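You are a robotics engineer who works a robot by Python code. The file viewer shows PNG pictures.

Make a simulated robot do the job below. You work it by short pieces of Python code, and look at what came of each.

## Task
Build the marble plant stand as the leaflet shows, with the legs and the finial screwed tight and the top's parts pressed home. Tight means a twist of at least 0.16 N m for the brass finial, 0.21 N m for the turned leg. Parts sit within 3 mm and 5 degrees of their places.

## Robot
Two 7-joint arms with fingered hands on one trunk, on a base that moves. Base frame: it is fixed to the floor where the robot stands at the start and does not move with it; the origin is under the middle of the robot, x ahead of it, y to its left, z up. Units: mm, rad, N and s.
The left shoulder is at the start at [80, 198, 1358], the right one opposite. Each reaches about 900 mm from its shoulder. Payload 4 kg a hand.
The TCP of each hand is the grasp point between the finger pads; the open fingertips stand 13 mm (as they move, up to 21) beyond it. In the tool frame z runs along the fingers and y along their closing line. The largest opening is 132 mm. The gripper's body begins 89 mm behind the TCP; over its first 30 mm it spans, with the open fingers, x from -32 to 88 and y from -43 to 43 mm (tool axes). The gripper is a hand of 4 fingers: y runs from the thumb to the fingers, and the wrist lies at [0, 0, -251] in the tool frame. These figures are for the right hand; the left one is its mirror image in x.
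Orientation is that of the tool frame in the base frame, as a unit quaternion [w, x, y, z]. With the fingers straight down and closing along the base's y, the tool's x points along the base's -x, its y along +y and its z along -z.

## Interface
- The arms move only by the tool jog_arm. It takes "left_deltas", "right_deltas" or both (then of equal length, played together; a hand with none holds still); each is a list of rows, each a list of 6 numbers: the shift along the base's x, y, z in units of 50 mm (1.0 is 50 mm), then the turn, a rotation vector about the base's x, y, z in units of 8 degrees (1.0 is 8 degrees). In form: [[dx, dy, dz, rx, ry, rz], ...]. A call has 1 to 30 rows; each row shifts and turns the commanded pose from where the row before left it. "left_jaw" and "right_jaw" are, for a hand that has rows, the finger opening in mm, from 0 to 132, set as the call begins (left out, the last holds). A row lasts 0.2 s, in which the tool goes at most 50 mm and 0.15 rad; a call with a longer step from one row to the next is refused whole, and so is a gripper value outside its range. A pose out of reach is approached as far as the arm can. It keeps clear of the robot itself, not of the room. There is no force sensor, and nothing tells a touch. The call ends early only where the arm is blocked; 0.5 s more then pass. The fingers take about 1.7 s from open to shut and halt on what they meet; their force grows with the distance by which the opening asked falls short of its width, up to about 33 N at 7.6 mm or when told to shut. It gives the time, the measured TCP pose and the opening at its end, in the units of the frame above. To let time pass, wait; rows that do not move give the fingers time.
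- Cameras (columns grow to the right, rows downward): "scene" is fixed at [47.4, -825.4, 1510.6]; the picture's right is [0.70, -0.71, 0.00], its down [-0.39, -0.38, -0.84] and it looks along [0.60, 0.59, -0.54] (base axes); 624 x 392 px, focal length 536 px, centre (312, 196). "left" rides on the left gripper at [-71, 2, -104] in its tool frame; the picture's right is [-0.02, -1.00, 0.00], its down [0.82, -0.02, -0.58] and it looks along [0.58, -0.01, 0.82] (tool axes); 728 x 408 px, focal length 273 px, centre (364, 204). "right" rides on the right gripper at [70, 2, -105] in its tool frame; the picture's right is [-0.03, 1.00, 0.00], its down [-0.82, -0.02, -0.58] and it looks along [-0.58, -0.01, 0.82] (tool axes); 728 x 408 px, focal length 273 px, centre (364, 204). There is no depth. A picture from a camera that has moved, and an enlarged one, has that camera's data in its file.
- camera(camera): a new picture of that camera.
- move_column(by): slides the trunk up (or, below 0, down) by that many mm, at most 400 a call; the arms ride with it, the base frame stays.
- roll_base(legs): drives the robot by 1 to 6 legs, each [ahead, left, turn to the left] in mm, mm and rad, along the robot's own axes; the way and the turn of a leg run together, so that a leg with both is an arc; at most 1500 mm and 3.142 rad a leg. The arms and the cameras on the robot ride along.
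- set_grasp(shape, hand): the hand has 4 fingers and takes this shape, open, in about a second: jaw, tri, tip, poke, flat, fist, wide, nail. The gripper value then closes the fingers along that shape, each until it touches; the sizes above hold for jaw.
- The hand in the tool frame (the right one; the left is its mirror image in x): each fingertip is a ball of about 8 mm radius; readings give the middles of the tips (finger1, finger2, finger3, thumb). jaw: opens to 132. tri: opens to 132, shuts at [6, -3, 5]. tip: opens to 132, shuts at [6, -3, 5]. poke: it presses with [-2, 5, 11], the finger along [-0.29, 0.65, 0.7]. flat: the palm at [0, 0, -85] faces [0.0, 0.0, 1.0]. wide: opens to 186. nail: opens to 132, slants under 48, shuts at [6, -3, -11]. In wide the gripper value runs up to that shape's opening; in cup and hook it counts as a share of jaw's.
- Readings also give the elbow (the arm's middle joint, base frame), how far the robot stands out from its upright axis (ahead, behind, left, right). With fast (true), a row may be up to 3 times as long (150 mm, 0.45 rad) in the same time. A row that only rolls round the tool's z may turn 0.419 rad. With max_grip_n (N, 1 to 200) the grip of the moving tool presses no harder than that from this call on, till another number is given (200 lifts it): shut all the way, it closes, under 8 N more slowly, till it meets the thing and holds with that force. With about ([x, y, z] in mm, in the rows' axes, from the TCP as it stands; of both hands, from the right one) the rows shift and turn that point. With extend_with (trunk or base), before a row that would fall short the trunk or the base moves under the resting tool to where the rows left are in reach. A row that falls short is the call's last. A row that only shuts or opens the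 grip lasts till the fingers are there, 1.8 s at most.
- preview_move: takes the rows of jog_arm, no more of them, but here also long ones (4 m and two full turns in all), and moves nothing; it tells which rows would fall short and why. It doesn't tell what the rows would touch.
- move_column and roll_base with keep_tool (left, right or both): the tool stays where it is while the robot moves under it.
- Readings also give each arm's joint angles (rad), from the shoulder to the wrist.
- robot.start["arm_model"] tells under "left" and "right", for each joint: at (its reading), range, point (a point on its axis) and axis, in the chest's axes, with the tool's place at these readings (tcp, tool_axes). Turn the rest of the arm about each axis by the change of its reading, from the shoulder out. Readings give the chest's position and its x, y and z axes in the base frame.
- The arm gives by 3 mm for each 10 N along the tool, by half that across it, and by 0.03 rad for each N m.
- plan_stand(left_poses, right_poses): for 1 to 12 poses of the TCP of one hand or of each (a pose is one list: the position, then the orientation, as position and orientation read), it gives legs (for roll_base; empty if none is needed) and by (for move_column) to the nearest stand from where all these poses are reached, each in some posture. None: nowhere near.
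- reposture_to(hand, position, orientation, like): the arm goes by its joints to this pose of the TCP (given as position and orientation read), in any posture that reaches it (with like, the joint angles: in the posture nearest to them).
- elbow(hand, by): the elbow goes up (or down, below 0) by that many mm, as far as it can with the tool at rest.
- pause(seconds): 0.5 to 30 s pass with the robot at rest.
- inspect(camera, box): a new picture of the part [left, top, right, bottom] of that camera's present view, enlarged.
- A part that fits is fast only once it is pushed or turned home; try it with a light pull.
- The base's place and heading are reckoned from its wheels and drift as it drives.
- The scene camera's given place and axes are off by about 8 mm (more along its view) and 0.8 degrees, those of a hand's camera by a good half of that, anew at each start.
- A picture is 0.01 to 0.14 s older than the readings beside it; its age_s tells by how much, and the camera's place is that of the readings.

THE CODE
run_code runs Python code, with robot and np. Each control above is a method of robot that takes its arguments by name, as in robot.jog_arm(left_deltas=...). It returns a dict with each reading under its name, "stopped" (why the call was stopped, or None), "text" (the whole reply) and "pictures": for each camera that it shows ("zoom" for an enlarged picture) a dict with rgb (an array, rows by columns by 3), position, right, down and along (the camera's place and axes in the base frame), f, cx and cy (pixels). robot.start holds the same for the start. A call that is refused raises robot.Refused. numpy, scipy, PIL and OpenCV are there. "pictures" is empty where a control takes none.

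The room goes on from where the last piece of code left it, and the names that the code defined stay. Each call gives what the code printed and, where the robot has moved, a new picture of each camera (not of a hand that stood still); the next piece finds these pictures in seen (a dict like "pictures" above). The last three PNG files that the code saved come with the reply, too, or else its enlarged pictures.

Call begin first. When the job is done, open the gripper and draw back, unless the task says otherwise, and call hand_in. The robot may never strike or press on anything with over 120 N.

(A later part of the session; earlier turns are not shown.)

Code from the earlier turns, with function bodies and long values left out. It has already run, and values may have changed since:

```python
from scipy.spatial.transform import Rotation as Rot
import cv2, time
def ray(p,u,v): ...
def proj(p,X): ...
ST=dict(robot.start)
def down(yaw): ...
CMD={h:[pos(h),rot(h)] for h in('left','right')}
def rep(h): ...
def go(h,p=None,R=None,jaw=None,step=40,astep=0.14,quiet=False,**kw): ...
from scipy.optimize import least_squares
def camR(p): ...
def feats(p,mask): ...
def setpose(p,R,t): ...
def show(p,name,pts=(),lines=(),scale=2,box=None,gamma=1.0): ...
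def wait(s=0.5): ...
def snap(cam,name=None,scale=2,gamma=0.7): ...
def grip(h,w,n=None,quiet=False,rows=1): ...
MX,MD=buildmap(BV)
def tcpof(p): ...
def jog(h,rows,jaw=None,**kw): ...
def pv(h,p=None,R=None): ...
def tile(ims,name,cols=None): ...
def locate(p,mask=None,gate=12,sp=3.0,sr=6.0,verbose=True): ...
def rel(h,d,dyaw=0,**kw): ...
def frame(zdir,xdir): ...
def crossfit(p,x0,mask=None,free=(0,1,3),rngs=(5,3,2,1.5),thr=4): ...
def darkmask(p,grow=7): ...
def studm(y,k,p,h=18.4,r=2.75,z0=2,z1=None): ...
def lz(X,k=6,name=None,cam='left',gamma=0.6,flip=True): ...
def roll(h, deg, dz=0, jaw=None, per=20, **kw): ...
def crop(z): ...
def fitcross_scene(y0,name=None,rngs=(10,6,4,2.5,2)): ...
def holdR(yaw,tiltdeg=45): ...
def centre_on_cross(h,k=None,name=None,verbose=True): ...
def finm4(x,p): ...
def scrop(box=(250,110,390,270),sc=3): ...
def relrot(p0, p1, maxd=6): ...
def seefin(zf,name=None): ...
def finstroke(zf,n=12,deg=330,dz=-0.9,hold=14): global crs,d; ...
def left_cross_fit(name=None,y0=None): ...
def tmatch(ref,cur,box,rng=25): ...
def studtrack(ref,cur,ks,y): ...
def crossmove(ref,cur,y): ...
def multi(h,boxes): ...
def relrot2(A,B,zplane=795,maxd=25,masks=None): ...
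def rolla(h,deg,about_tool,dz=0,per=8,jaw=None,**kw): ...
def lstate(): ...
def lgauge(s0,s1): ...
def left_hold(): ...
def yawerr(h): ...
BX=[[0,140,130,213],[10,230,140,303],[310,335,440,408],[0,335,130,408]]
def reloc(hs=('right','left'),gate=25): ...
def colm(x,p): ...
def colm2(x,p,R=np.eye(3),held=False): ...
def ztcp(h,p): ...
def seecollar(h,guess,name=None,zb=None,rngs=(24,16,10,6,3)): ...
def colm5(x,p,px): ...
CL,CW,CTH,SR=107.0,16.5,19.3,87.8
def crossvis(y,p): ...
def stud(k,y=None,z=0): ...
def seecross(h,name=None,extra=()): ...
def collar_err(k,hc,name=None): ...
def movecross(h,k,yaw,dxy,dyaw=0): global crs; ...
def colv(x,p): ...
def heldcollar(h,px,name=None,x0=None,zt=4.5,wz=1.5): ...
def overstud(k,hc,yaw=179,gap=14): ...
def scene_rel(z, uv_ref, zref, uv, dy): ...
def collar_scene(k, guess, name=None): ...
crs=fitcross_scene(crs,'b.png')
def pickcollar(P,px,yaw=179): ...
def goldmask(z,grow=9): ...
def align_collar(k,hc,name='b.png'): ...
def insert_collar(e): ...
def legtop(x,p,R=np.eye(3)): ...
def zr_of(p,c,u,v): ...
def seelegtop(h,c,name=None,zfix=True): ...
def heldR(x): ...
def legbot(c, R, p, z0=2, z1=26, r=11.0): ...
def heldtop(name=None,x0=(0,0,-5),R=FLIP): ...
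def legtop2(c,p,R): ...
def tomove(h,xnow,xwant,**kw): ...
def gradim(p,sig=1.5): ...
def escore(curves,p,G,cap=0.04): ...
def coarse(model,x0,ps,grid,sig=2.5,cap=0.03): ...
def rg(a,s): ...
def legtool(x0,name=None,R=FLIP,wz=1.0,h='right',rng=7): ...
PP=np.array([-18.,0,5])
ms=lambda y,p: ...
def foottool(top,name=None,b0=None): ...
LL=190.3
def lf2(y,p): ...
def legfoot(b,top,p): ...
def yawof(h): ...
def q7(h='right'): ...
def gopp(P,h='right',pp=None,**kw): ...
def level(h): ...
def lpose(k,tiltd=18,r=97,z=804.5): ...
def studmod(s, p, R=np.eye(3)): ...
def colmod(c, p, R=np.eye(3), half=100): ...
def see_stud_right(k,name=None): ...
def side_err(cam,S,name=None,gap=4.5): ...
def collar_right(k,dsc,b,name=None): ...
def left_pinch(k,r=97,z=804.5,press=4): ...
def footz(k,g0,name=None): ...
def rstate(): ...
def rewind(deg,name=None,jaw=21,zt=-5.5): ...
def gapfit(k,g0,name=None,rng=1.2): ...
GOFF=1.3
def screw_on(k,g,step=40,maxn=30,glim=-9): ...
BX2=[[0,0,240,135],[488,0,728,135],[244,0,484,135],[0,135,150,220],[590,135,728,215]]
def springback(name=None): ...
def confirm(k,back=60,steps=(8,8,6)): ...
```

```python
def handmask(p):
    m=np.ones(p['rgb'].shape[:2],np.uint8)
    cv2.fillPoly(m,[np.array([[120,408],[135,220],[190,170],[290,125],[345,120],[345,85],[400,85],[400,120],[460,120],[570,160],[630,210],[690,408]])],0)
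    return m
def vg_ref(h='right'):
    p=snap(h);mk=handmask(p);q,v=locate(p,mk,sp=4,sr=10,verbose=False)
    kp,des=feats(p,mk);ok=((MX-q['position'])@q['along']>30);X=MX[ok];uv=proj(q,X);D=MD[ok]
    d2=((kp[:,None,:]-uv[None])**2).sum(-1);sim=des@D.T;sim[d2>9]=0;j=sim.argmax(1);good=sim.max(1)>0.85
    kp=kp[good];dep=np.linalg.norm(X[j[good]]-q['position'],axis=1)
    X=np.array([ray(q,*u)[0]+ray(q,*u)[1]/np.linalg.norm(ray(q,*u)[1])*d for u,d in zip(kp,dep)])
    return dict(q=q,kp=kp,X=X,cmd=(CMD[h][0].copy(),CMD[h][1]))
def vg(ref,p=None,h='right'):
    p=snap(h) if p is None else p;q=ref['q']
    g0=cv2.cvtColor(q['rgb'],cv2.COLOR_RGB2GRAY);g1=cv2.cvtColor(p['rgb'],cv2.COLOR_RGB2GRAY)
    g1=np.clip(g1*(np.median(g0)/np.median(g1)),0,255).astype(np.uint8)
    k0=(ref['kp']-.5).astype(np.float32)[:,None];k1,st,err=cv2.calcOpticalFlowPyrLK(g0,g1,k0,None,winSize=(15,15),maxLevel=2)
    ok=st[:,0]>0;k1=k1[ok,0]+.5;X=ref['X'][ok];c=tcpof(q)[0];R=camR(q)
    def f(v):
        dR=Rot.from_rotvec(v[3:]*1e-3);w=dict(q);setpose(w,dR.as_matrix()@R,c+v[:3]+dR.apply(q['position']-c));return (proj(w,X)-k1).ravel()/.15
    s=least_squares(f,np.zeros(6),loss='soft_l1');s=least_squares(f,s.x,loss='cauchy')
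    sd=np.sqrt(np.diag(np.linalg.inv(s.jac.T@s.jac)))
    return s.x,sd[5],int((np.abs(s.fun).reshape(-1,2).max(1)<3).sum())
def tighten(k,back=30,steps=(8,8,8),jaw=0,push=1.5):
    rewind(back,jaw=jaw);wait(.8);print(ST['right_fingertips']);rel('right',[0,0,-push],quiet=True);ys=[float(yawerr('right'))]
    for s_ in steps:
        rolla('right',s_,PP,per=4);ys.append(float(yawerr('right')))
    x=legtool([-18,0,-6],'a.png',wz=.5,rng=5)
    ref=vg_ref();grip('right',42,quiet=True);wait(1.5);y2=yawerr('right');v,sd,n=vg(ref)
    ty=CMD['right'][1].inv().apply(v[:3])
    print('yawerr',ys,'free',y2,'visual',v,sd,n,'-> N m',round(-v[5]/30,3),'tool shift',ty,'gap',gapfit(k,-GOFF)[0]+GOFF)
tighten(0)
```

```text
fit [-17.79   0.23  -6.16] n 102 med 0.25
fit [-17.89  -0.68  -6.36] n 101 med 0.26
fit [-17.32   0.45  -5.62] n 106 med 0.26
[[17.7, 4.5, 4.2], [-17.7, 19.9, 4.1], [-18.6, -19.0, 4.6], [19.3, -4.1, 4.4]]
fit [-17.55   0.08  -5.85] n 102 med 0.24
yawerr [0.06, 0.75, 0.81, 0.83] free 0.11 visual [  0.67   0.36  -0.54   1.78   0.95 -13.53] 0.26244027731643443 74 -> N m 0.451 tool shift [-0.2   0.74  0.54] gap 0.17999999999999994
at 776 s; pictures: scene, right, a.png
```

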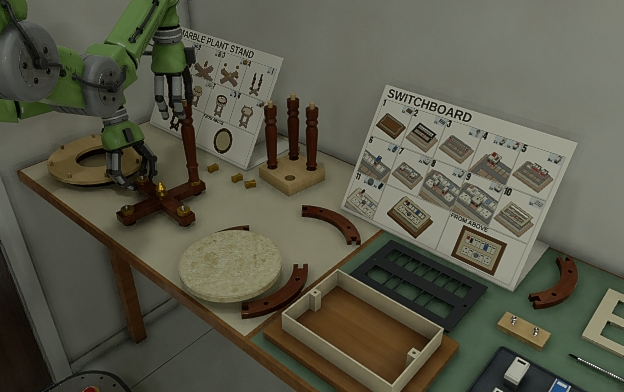

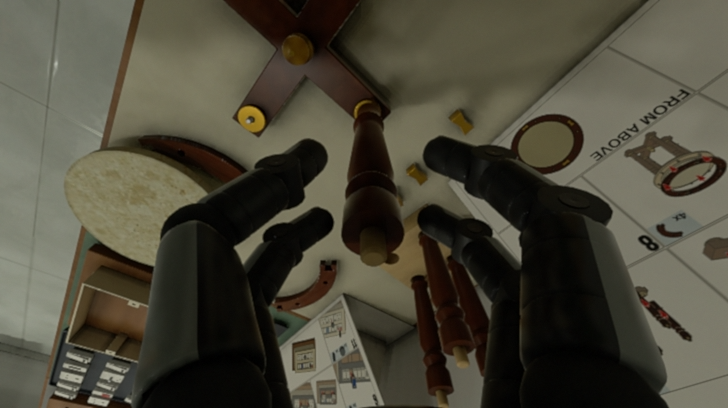

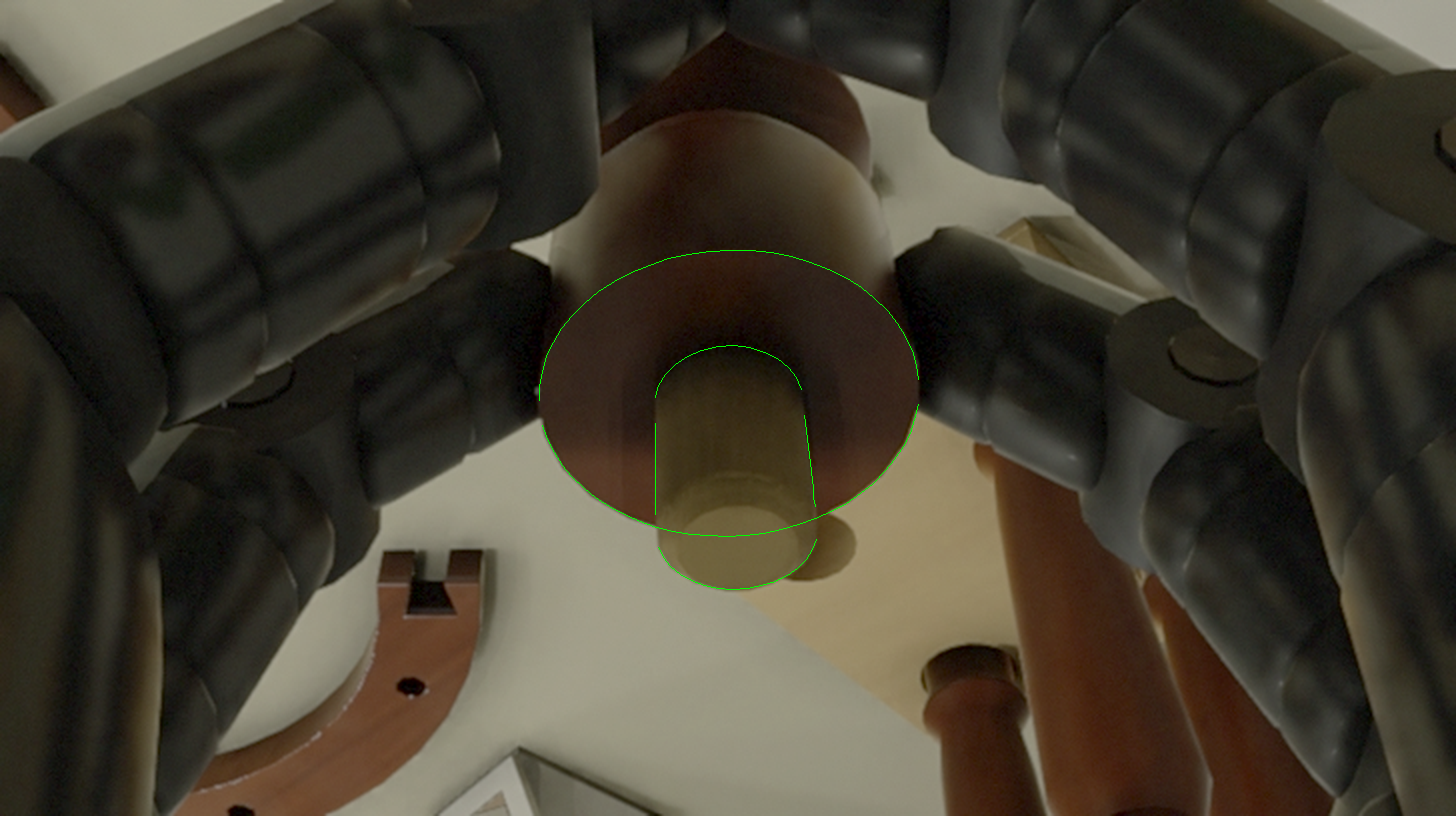

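```python
crs=fitcross_scene(crs);crs[4:]=[CL,CW] if len(crs)>4 else crs[4:];print(crs)
rel('right',[0,0,52],step=12,quiet=True)
go('right',[720,90,1055],down(-4),quiet=False)
LEGS={'A':np.array([823.3,67.7,976]),'D':np.array([889.1,-6.6,976]),'C':np.array([893.5,62.5,976])}
pv('right',LEGS['A']+[-18,0,45],down(-4));pv('right',LEGS['A']+[-18,0,-5],down(-4));pv('right',LEGS['A']+[-18,0,62],down(-4));
```

```text
fit [552.38 145.61  -1.11] n 133 med 0.31
[552.38 145.61 811.5   -1.11 107.    16.5 ]
right pos [ 720.56   91.62 1057.7 ] err [0.56 1.62 2.7 ] rerr [-0.23  0.12  0.07] w 40.6 q [-0.34  0.28  0.95  0.66  2.21  2.42  1.06]
every row is in reach
every row is in reach
every row is in reach
at 780 s; pictures: scene, right, 1180_zoom.png
```

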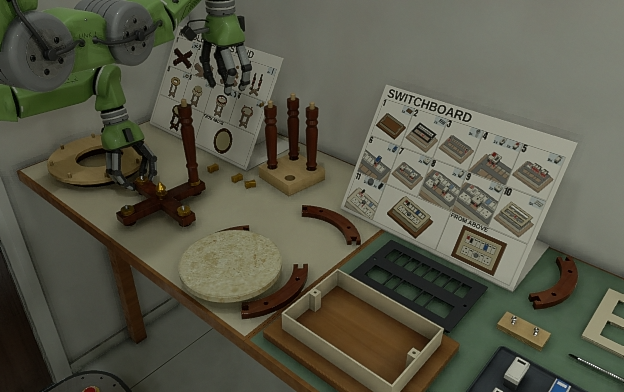

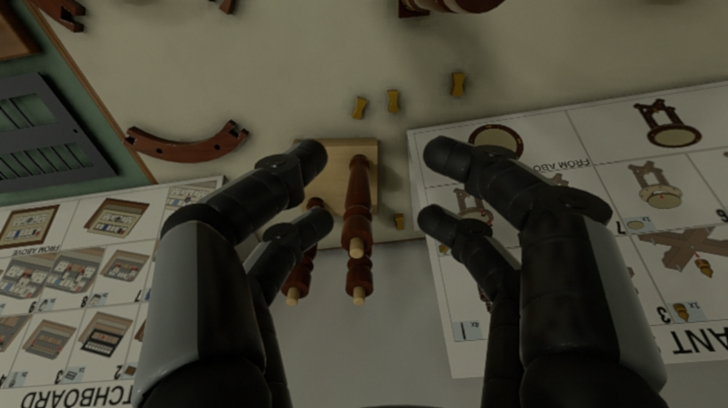

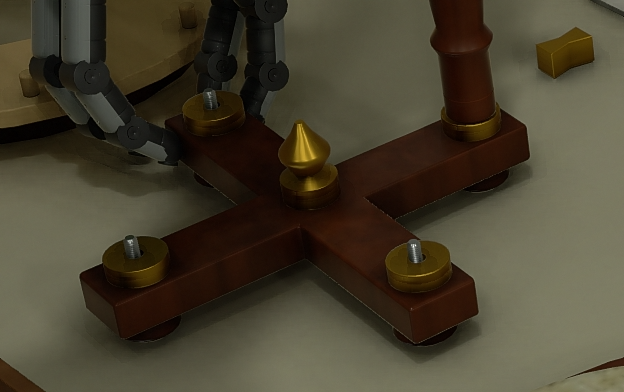

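```python
def pickleg(P,yaw=-4):
    R=down(yaw);o=R.apply([-18,0,0])
    go('right',P-o+[0,0,55],R,jaw=44,quiet=True)
    go('right',P-o+[0,0,32],R,step=10,quiet=True)
    x=legtool([-18,0,32],None,wz=.7,rng=9);tomove('right',x,[-18,0,10],step=8)
    x=legtool([-18,0,10],None,wz=.7,rng=5);tomove('right',x,[-18,0,-5.5],step=5)
    x=legtool([-18,0,-5.5],'a.png',wz=.5,rng=4);tomove('right',x,[-18,0,-5.5])
    assert np.linalg.norm(x-[-18,0,-5.5])<3
    grip('right',21,quiet=True);wait(1.5);print(ST['right_fingertips'])
    rel('right',[0,0,10],step=3,quiet=True)
    x=legtool([-18,0,-5.5],None,wz=.3,rng=4)
    assert np.linalg.norm(x-[-18,0,-5.5])<2
    rel('right',[0,0,30],step=5,quiet=True);rel('right',[0,0,32],step=10)
    top=legtool(x,None,wz=.3,rng=3);b=foottool(top,'b.png');print(top,b)
pickleg(LEGS['A'])
```

```text
fit [-18.13  -0.94  34.02] n 109 med 0.25
fit [-17.99   0.81  10.13] n 106 med 0.28
fit [-17.56  -0.8   -6.02] n 101 med 0.25
[[17.7, 18.1, 5.3], [-18.5, 20.9, 6.5], [-17.6, -21.2, 5.8], [18.6, -18.1, 4.9]]
fit [-19.77  -0.16  -4.53] n 103 med 0.28
Traceback (most recent call last):
  File "code127", line 15, in <module>
    pickleg(LEGS['A'])
    ~~~~~~~^^^^^^^^^^^
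  File "code127", line 12, in pickleg
    assert np.linalg.norm(x-[-18,0,-5.5])<2
           ^^^^^^^^^^^^^^^^^^^^^^^^^^^^^^^^
AssertionError
at 789 s; pictures: scene, right, a.png
```

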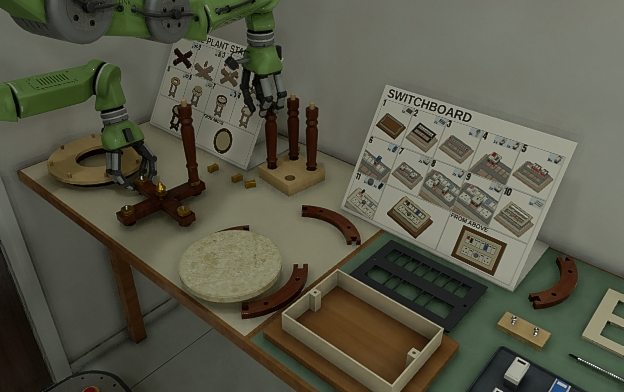

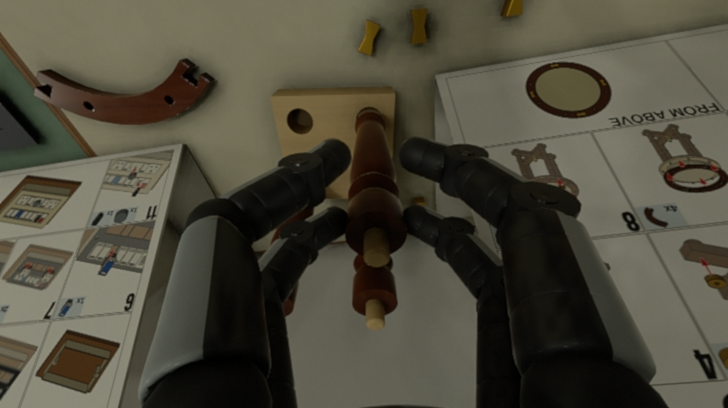

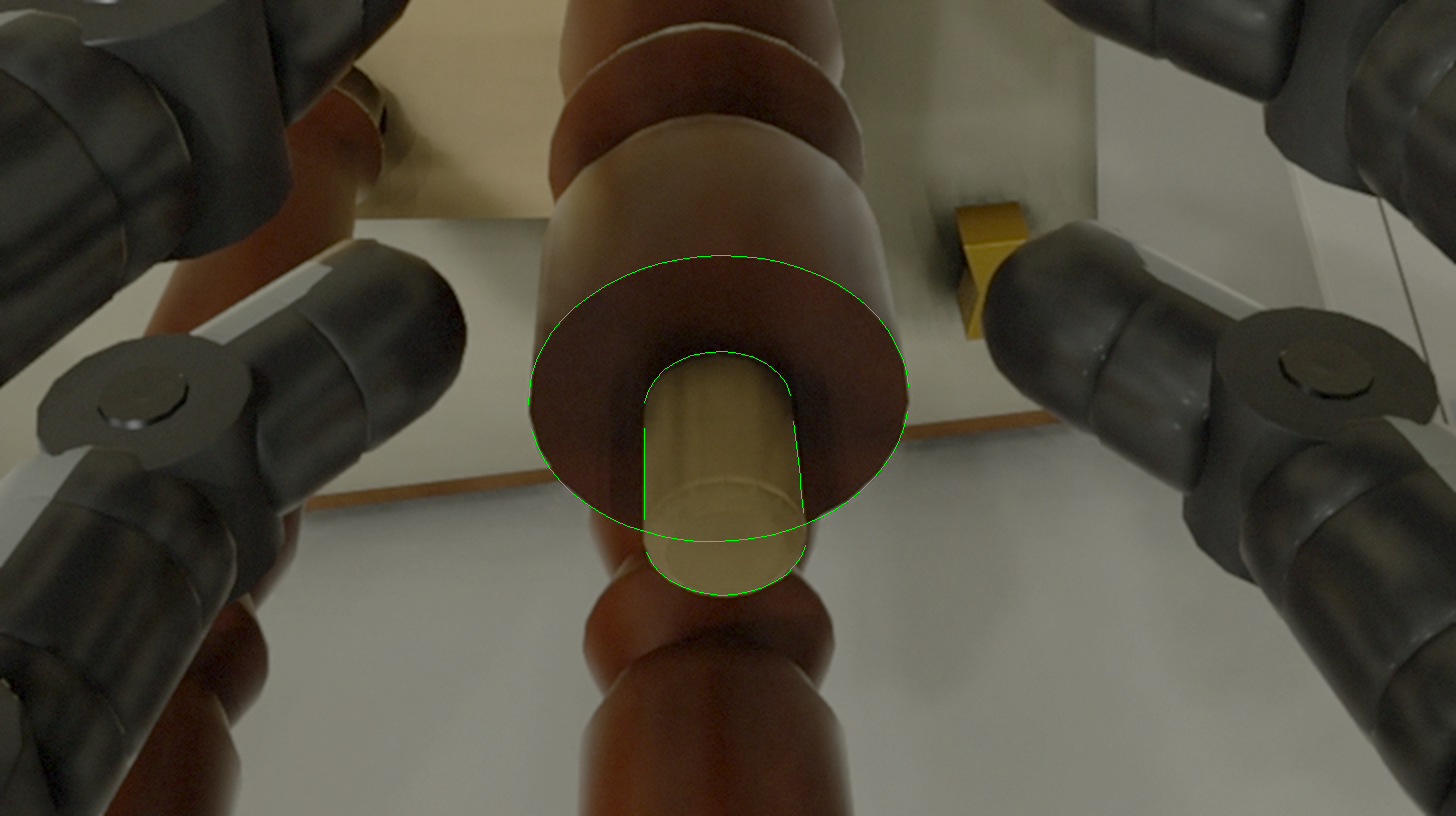

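```python
wait(2);x=legtool([-19,0,-5],None,wz=.3,rng=4)
if abs(x[0]+18)<2.3:
    rel('right',[0,0,30],step=5,quiet=True);rel('right',[0,0,32],step=10)
    top=legtool(x,None,wz=.3,rng=3);b=foottool(top,'b.png');print(top,b)
```

```text
fit [-19.93   0.01  -4.59] n 103 med 0.24
right pos [ 804.69   69.25 1042.9 ] err [-0.27  1.19  2.02] rerr [-0.    0.   -0.04] w 20.7 q [-0.26  0.73  0.52  0.47  2.42  2.12  1.18]
fit [-20.14  -0.04  -4.41] n 103 med 0.26
fit [-18.79   0.38] n 60 med 0.49
[-20.14  -0.04  -4.41] [-18.79   0.38 185.89]
at 794 s; pictures: scene, right, b.png
```

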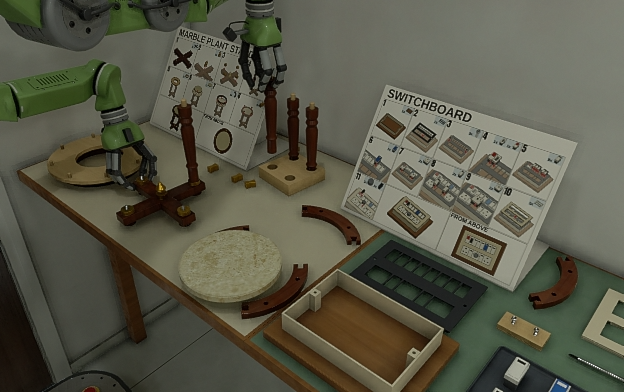

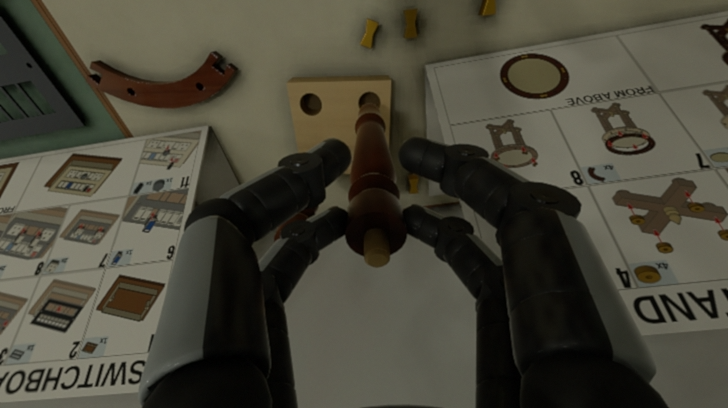

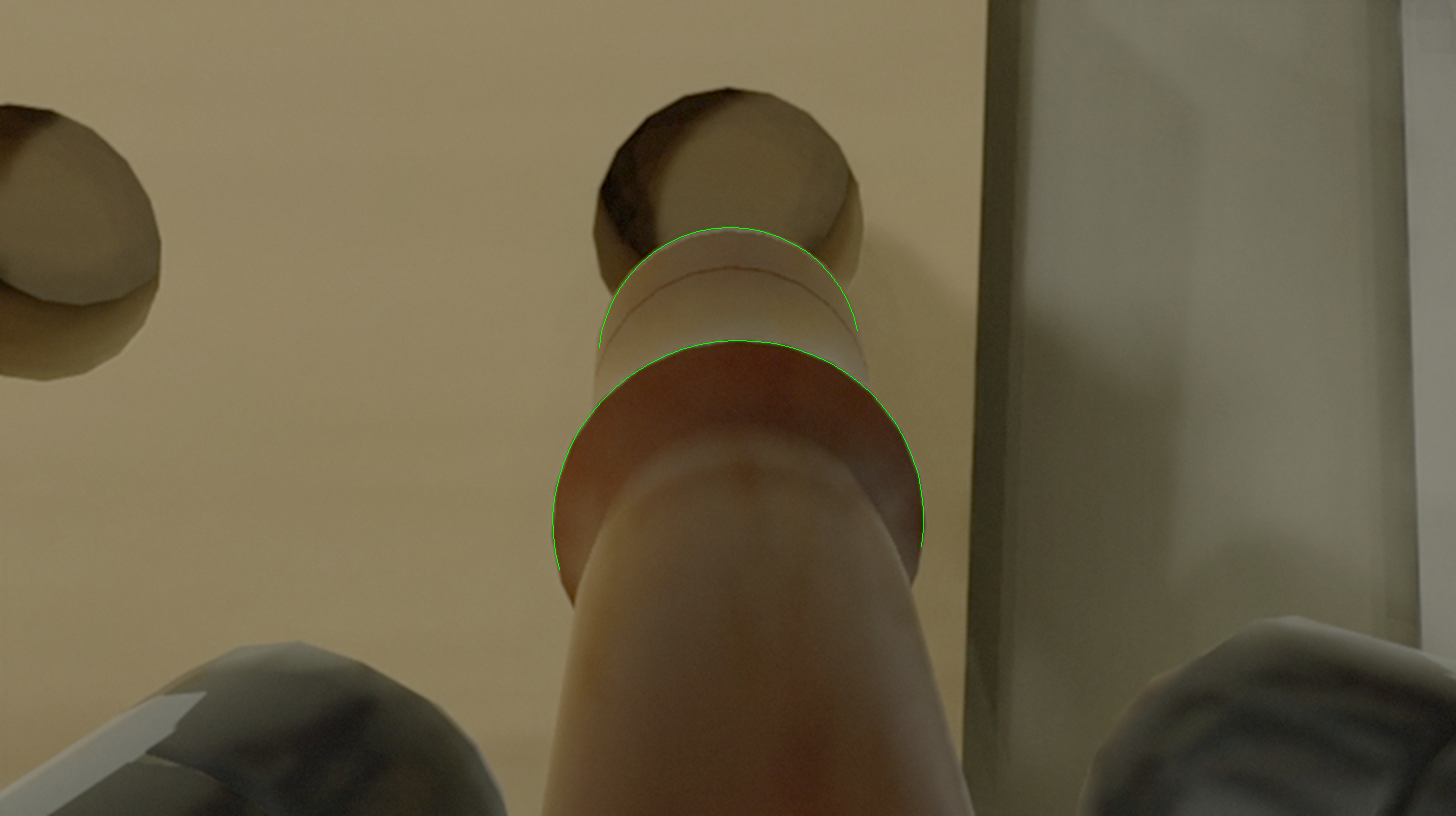

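```python
def goabout(h,P,dyaw,pp,n=None,step=14,per=8):
    # move the tool point pp to P while turning by dyaw (deg, about +z)
    P0=CMD[h][0]+CMD[h][1].apply(pp);R0=CMD[h][1];P=np.array(P,float)
    n=n or int(max(1,np.ceil(np.linalg.norm(P-P0)/step),np.ceil(abs(dyaw)/per)));rows=[];prev=CMD[h][0]
    for i in range(1,n+1):
        R=Rot.from_euler('z',dyaw*i/n,degrees=True)*R0;p=P0+(P-P0)*i/n-R.apply(pp)
        rows.append(list(np.r_[(p-prev)/50,0,0,dyaw/n/8]));prev=p
    return jog(h,rows)
k=3;S=stud(k,z=18.4)
goabout('right',[690,25,1036],110,PP)
goabout('right',S+[0,-22,LL],np.degrees(q7()+2.7)+20,PP);rep('right');print(yawof('right'))
top=legtool([-20.5,0,-4.5],None,wz=.3,rng=3);b=foottool(top,None,[-19,0,top[2]+LL]);print(top,b)
st,dsc=see_stud_right(k,'a.png');e=CMD['right'][1].apply(st-b);print(st,dsc,e)
```

```text
right pos [ 561.92   50.28 1026.5 ] err [-0.36  0.69  1.3 ] rerr [0.21 0.1  0.01] w 20.9 q [-0.38 -0.65  1.57  0.96  2.24  2.4  -2.96]
-130.12275174278176
fit [-20.62  -0.02  -4.42] n 106 med 0.26
fit [-18.6    0.54] n 59 med 0.28
[-20.62  -0.02  -4.42] [-18.6    0.54 185.88]
fit [551.33  57.76] n 46 med 0.36
fit [550.56  58.19] n 37 med 0.68
[ -0.79 -12.5  196.66] [-0.77  0.44] [  1.5   22.01 -10.78]
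at 802 s; pictures: scene, right, a.png
```

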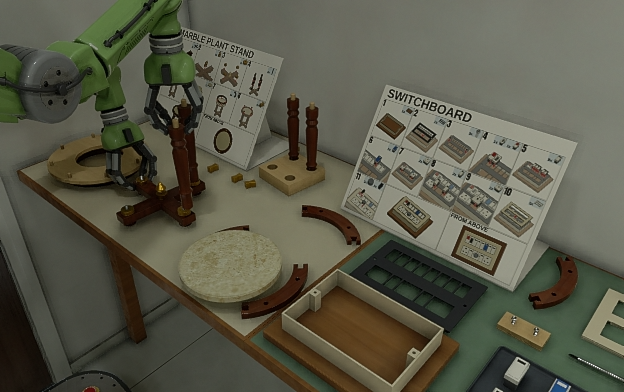

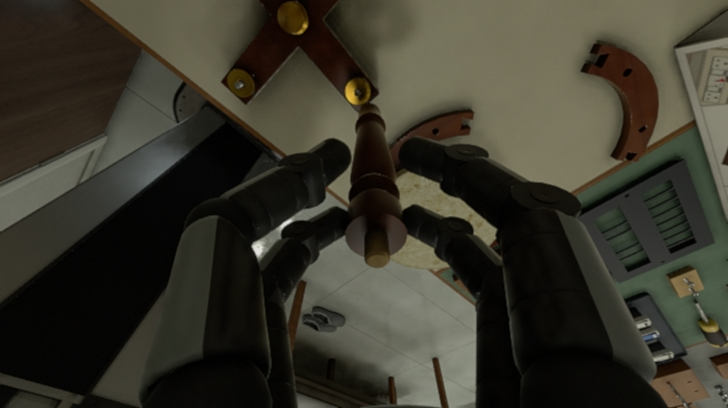

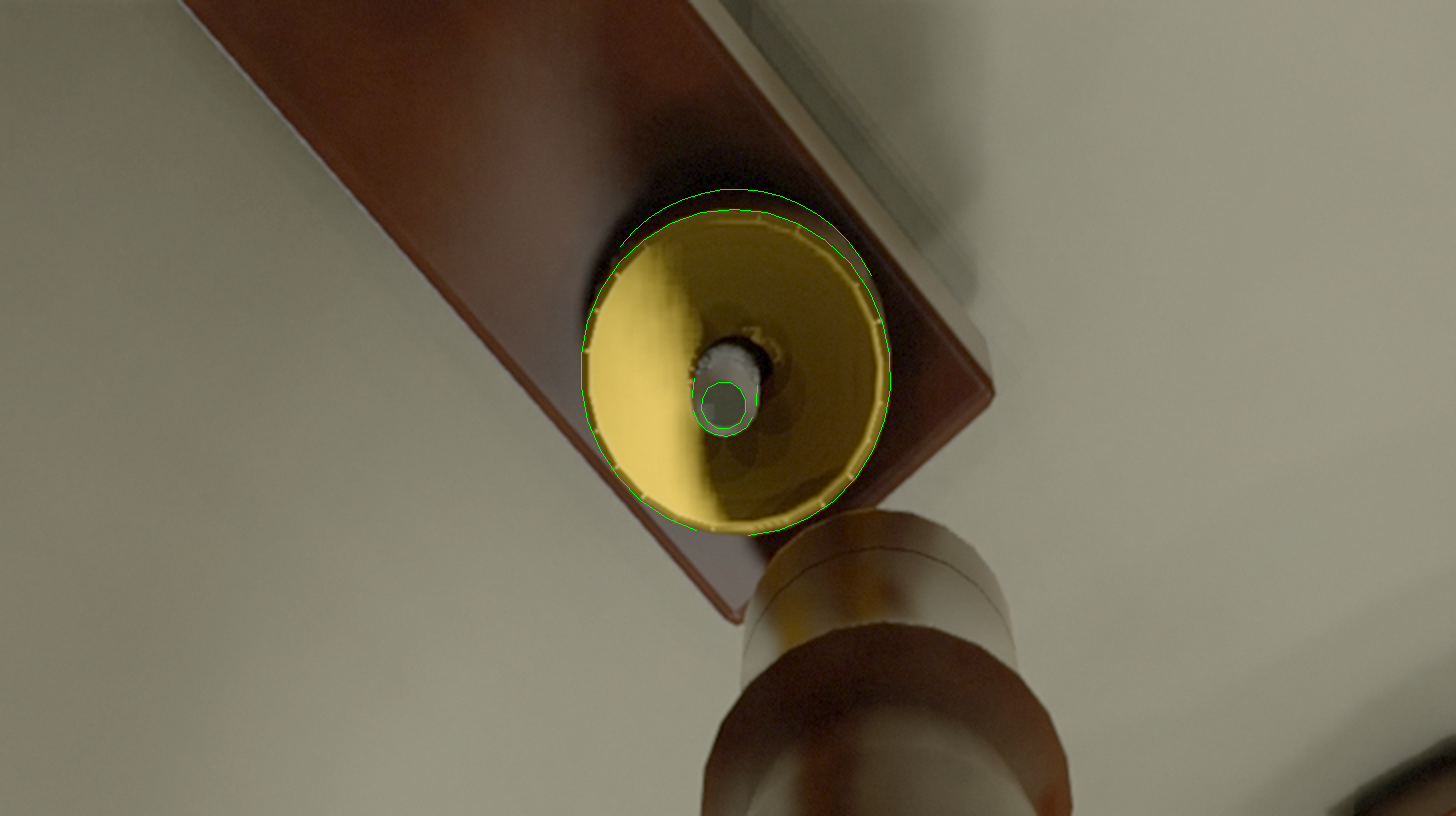

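```python
goabout('right',CMD['right'][0]+CMD['right'][1].apply(b)+e+[0,0,4],-10,b,step=5)
rs=side_err('scene',S,'b.png',gap=4)
b=foottool(top,None,b)
er=collar_right(k,dsc,b,'c.png');print(er,er[:2]@rs[0])
rl=side_err('left',S,'a.png',gap=4)
```

```text
scene lat [ 0.87 -0.5   0.  ] stud-foot 0.45773598640310786 gap 5.495017190726183
fit [-18.33   0.55] n 58 med 0.26
fit [552.36  56.65] n 26 med 0.19
[-1.32 -1.02 -3.91] -0.6396787578435679
left lat [-1.    0.01  0.  ] stud-foot 0.9866360077573113 gap 2.049290369779406
at 804 s; pictures: scene, right, b.png, c.png, a.png
```

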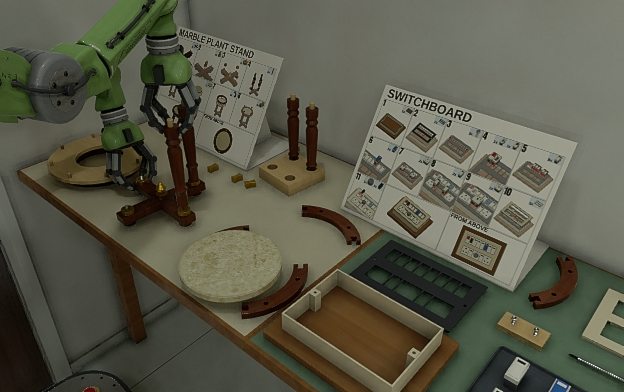

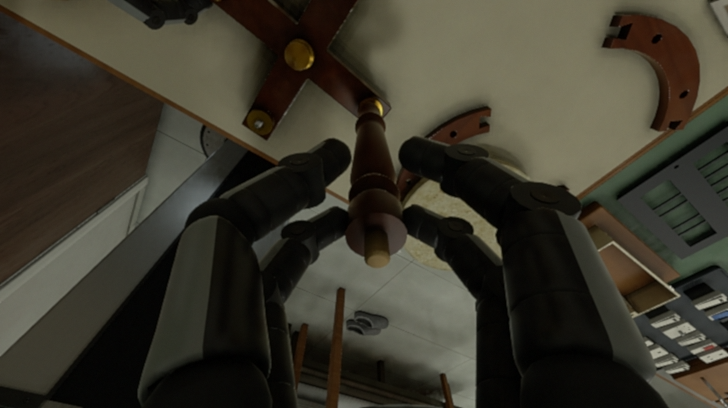

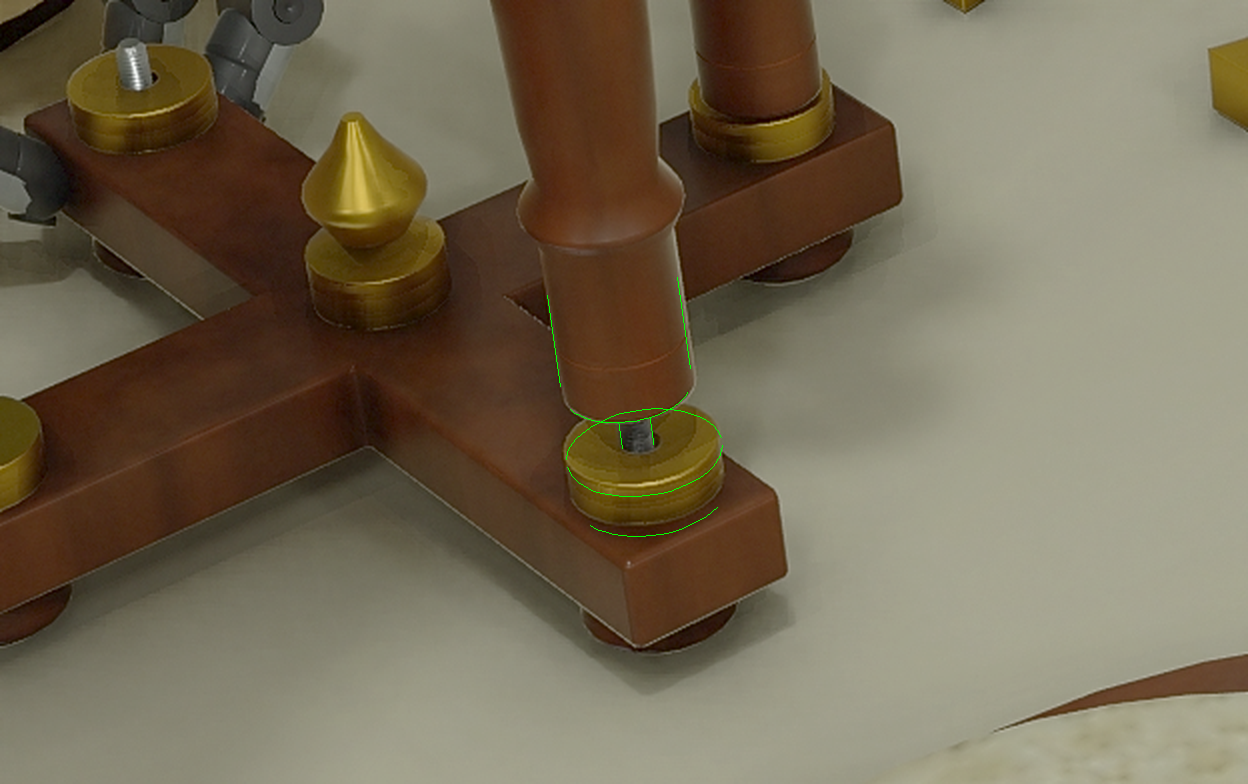

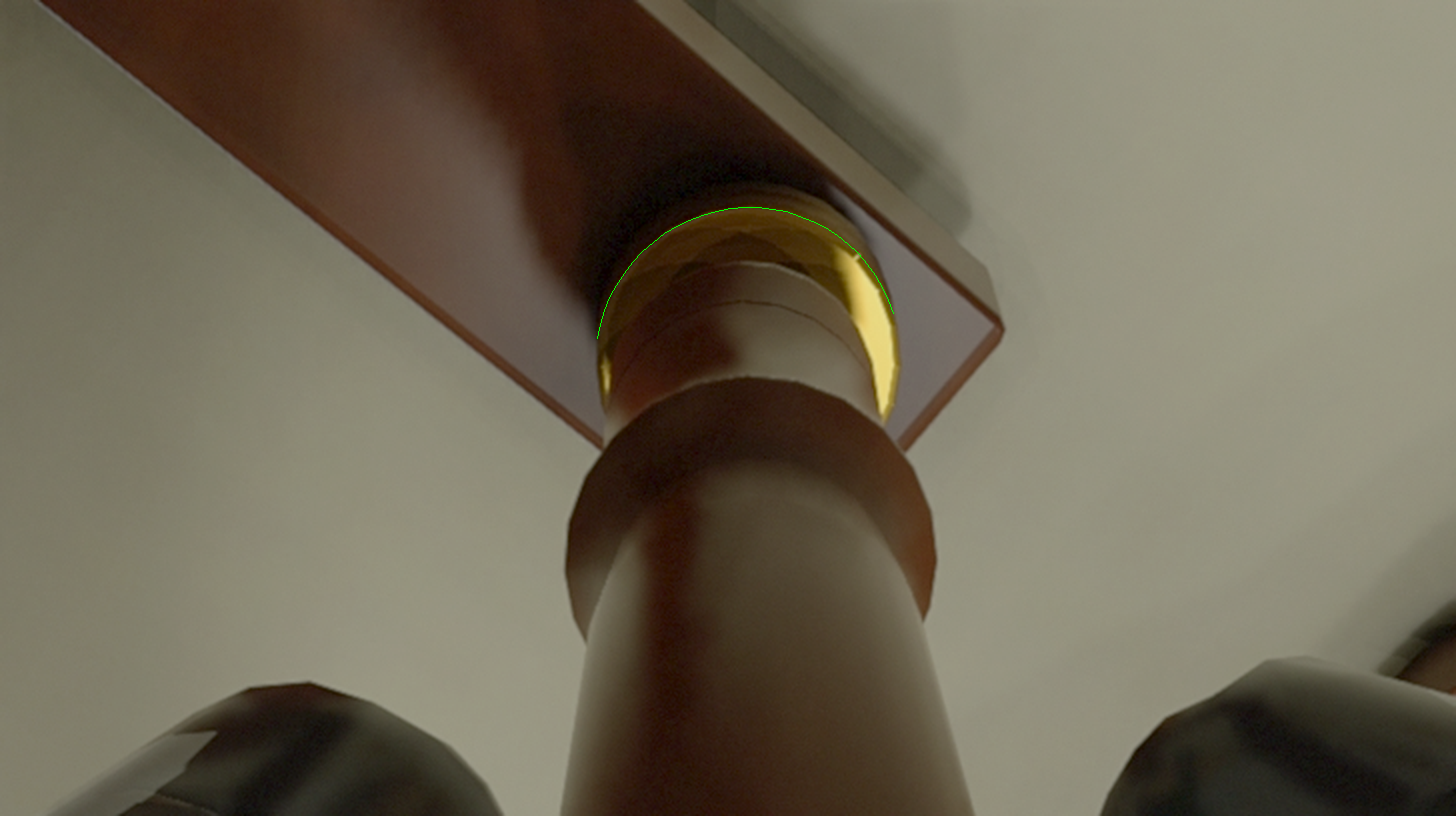

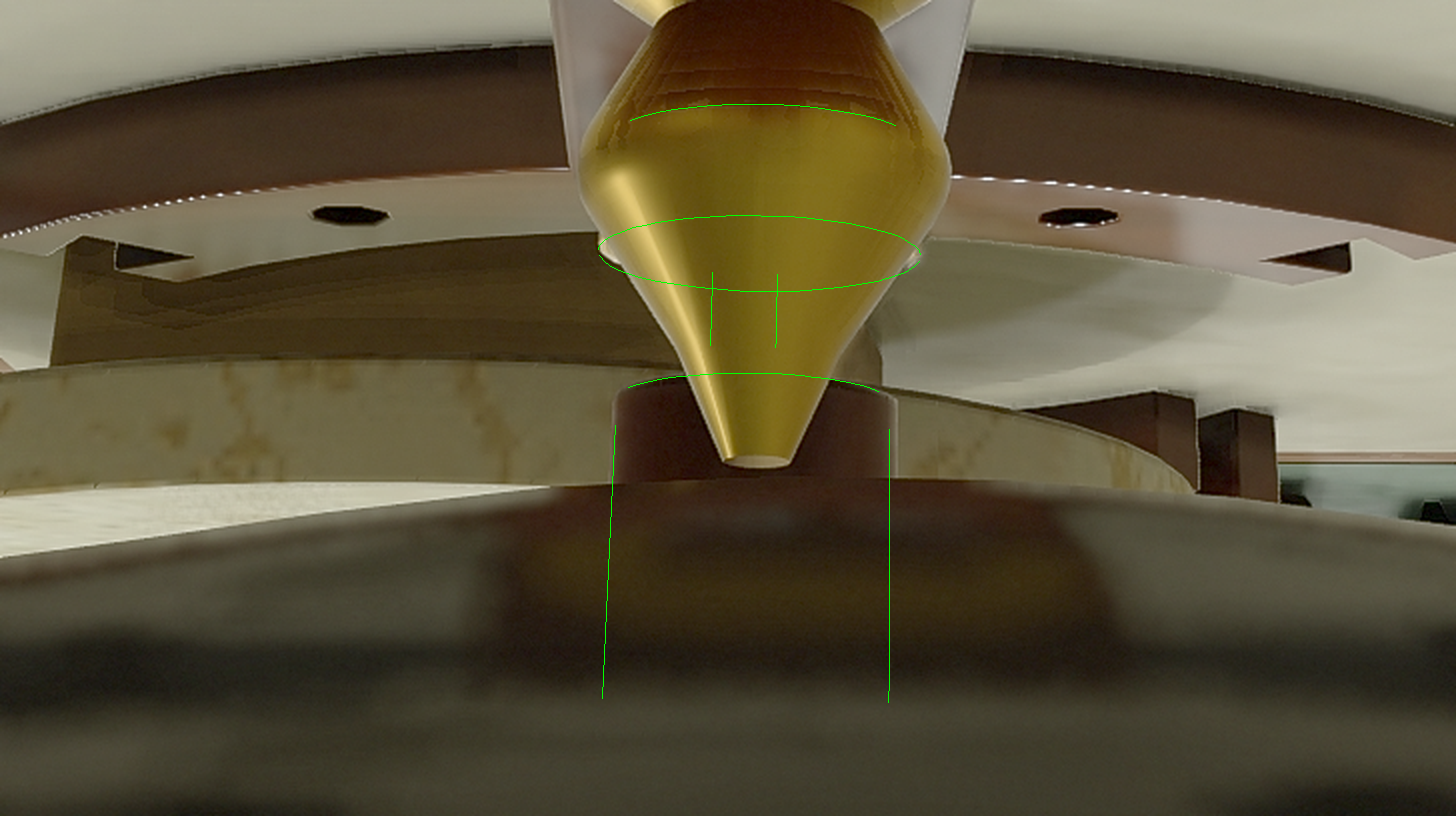

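```python
rel('right',[-0.3,-0.7,-2],quiet=True)
rel('right',[0,0,-8.5],step=1.2,quiet=True)
g,c=gapfit(k,4-GOFF,'a.png',rng=6);g+=GOFF;print(g,c,rstate())
top=legtool([-20.5,0,-4.5],None,wz=.3,rng=3)
```

```text
4.82 [ 0.54 -0.49] {'err': [-0.0, 2.7, 3.1], 'yaw': -0.02, 'q7': -2.73}
fit [-20.42  -0.18  -4.71] n 108 med 0.23
at 806 s; pictures: scene, right, a.png
```

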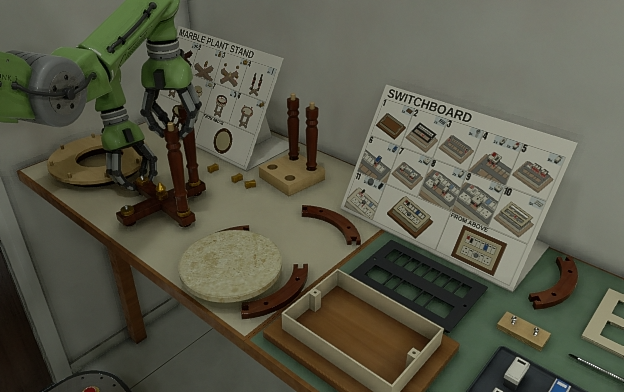

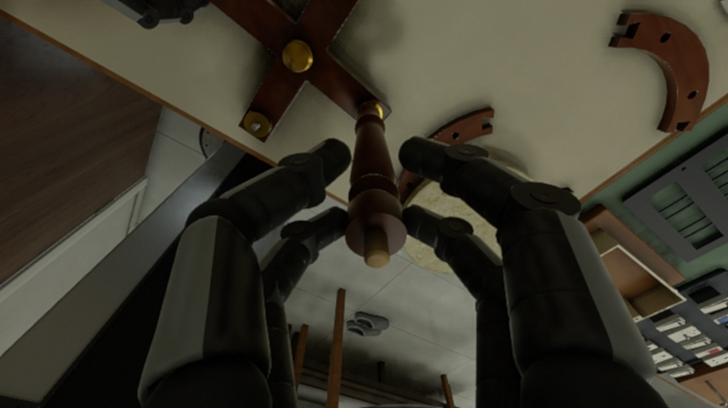

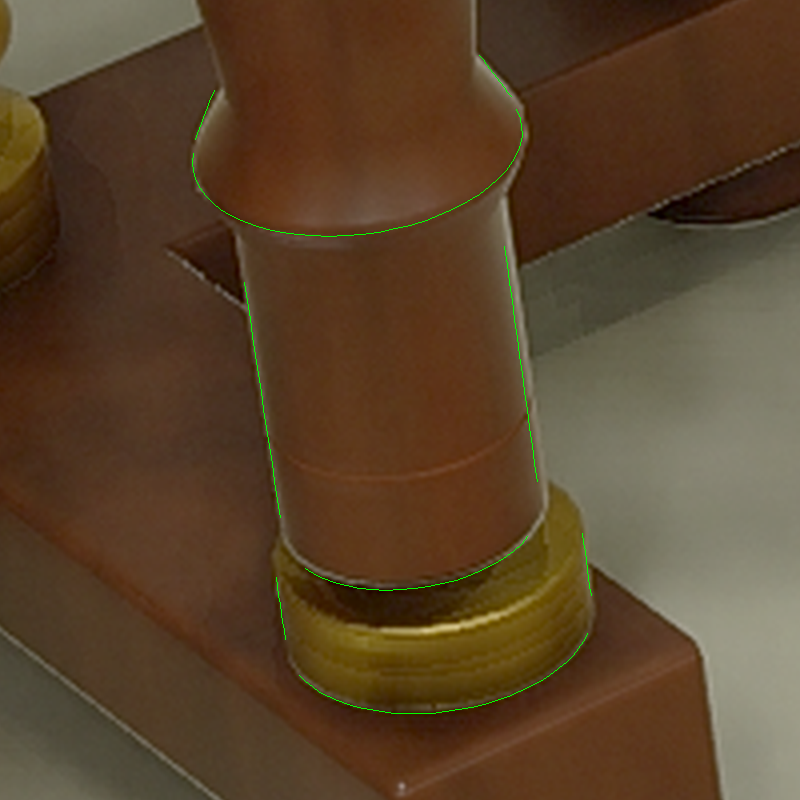

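```python
def firststroke(k,top,g):
    pp=np.array([top[0],top[1],5]);tot=0
    while q7()<2.2:
        d=min(100,np.degrees(2.55-q7()));rolla('right',d,pp,dz=-d/360);tot+=d
        gg,c=gapfit(k,g-GOFF-.2,'a.png');g=gg+GOFF;print(round(tot),round(g,2),c,rstate())
    return g,tot
def strokes(k,g,tot,until=1260):
    while tot<until:
        rewind(310);rel('right',[0,0,-1],quiet=True)
        for i in range(3):
            rolla('right',310/3,PP,dz=-0.29);tot+=310/3;gg,c=gapfit(k,g-GOFF-.29,'a.png');g=gg+GOFF;r_=rstate();print(round(tot),round(g,2),c,r_)
            if r_['yaw']>0.5 or tot>=until: return g,tot
    return g,tot
g,tot=firststroke(k,top,g)
g,tot=strokes(k,g,tot)
```

```text
100 4.51 [ 0.34 -0.57] {'err': [-0.7, -0.6, 2.4], 'yaw': -0.2, 'q7': -1.243}
200 4.24 [ 0.3  -0.58] {'err': [-0.8, -0.1, 2.7], 'yaw': 0.13, 'q7': 0.56}
300 4.16 [ 0.76 -0.53] {'err': [-0.5, 2.5, 3.1], 'yaw': -0.13, 'q7': 2.323}
fit [-20.2   -0.34  -5.15] n 106 med 0.26
fit [-17.21   0.71  -5.11] n 105 med 0.28
fit [-18.03  -0.03  -6.57] n 106 med 0.29
403 3.67 [0. 0.] {'err': [0.2, 2.0, 2.6], 'yaw': 0.05, 'q7': -1.272}
507 3.57 [0.78 0.27] {'err': [-1.0, 1.6, 3.0], 'yaw': 0.06, 'q7': 0.489}
610 3.33 [1.18 0.27] {'err': [1.2, 2.1, 2.4], 'yaw': 0.03, 'q7': 2.316}
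fit [-17.76   0.07  -8.48] n 105 med 0.28
fit [-18.78   0.03  -6.61] n 104 med 0.25
fit [-18.28  -0.3   -1.21] n 107 med 0.3
713 2.72 [ 0.4  -0.02] {'err': [0.4, 0.4, 4.3], 'yaw': 0.31, 'q7': -1.326}
817 2.67 [0.88 0.02] {'err': [-0.2, 1.7, 3.3], 'yaw': 0.19, 'q7': 0.49}
920 2.49 [ 1.09 -0.03] {'err': [1.0, 2.3, 4.4], 'yaw': 0.19, 'q7': 2.316}
fit [-17.67  -0.21  -3.49] n 114 med 0.25
fit [-17.66   0.14  -3.82] n 103 med 0.25
fit [-17.53   0.33  -5.2 ] n 106 med 0.28
1023 2.01 [ 1.5  -0.11] {'err': [-0.8, 0.9, 4.5], 'yaw': 0.31, 'q7': -1.271}
1127 1.43 [1.38 0.22] {'err': [2.0, 1.7, 4.5], 'yaw': -0.17, 'q7': 0.487}
1230 1.39 [1.26 0.2 ] {'err': [-1.2, 1.1, 5.3], 'yaw': 0.19, 'q7': 2.309}
fit [-17.04   0.12  -8.28] n 108 med 0.29
fit [-18.89   0.05  -2.65] n 107 med 0.25
fit [-17.81   0.41  -5.53] n 108 med 0.26
1333 0.69 [ 0.07 -0.  ] {'err': [-0.1, 1.7, 5.6], 'yaw': -0.05, 'q7': -1.279}
at 907 s; pictures: scene, right, a.png
```

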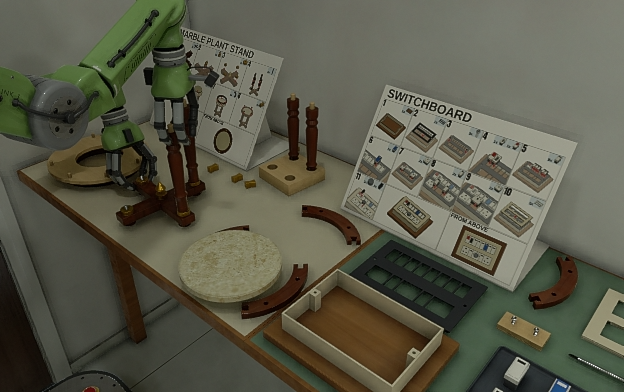

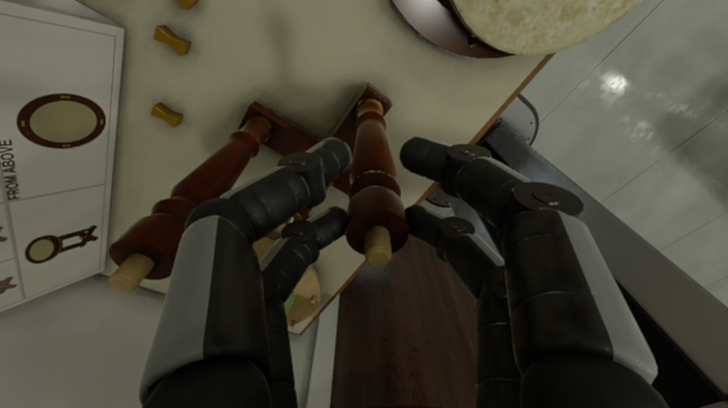

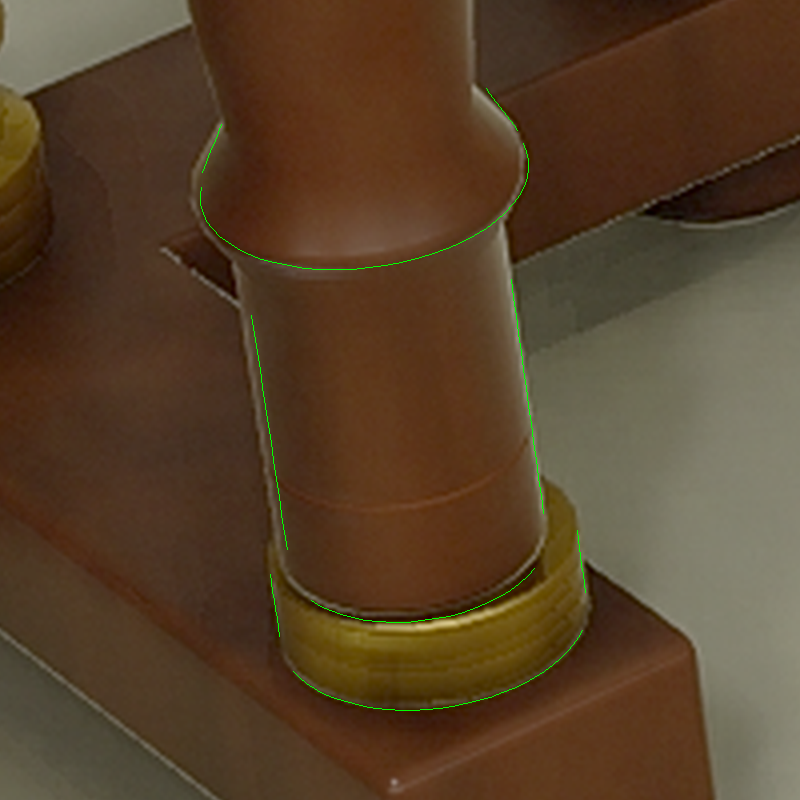

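```python
def toseat(k,tot,step=24,maxn=22):
    grip('right',0,quiet=True);wait(1.5)
    for i in range(maxn):
        if q7()+np.radians(step)>2.7:
            rewind(280,jaw=0);wait(.8);rel('right',[0,0,-1],quiet=True)
        rolla('right',step,PP,dz=-step/360);tot+=step;y=yawerr('right');print(round(tot),y,end='; ')
        if y>0.55: break
    print(rstate());return tot
tot=toseat(k,tot)
tighten(k,back=40)
y=fitcross_scene(crs,'c.png')
```

```text
1357 0.3; 1381 0.1; 1405 0.21; 1429 0.03; 1453 0.08; 1477 0.29; 1501 0.32; 1525 0.45; 1549 0.84; {'err': [0.3, 3.0, 5.8], 'yaw': 0.84, 'q7': 2.452}
fit [-18.44  -0.88  -6.63] n 103 med 0.24
fit [-17.69  -0.38  -5.72] n 103 med 0.22
fit [-18.19   0.81  -6.48] n 104 med 0.25
[[17.5, 6.2, 3.9], [-18.9, 20.7, 4.2], [-18.4, -19.2, 3.8], [18.3, -2.2, 4.0]]
fit [-23.22   0.89  -6.91] n 101 med 0.26
Traceback (most recent call last):
  File "code133", line 10, in <module>
    tighten(k,back=40)
    ~~~~~~~^^^^^^^^^^^
  File "code125", line 28, in tighten
    ref=vg_ref();grip('right',42,quiet=True);wait(1.5);y2=yawerr('right');v,sd,n=vg(ref)
                                                                                 ~~^^^^^
  File "code125", line 17, in vg
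    ok=st[:,0]>0;k1=k1[ok,0]+.5;X=ref['X'][ok];c=tcpof(q)[0];R=camR(q)
       ~~^^^^^
TypeError: 'NoneType' object is not subscriptable
at 943 s; pictures: scene, right, a.png
```

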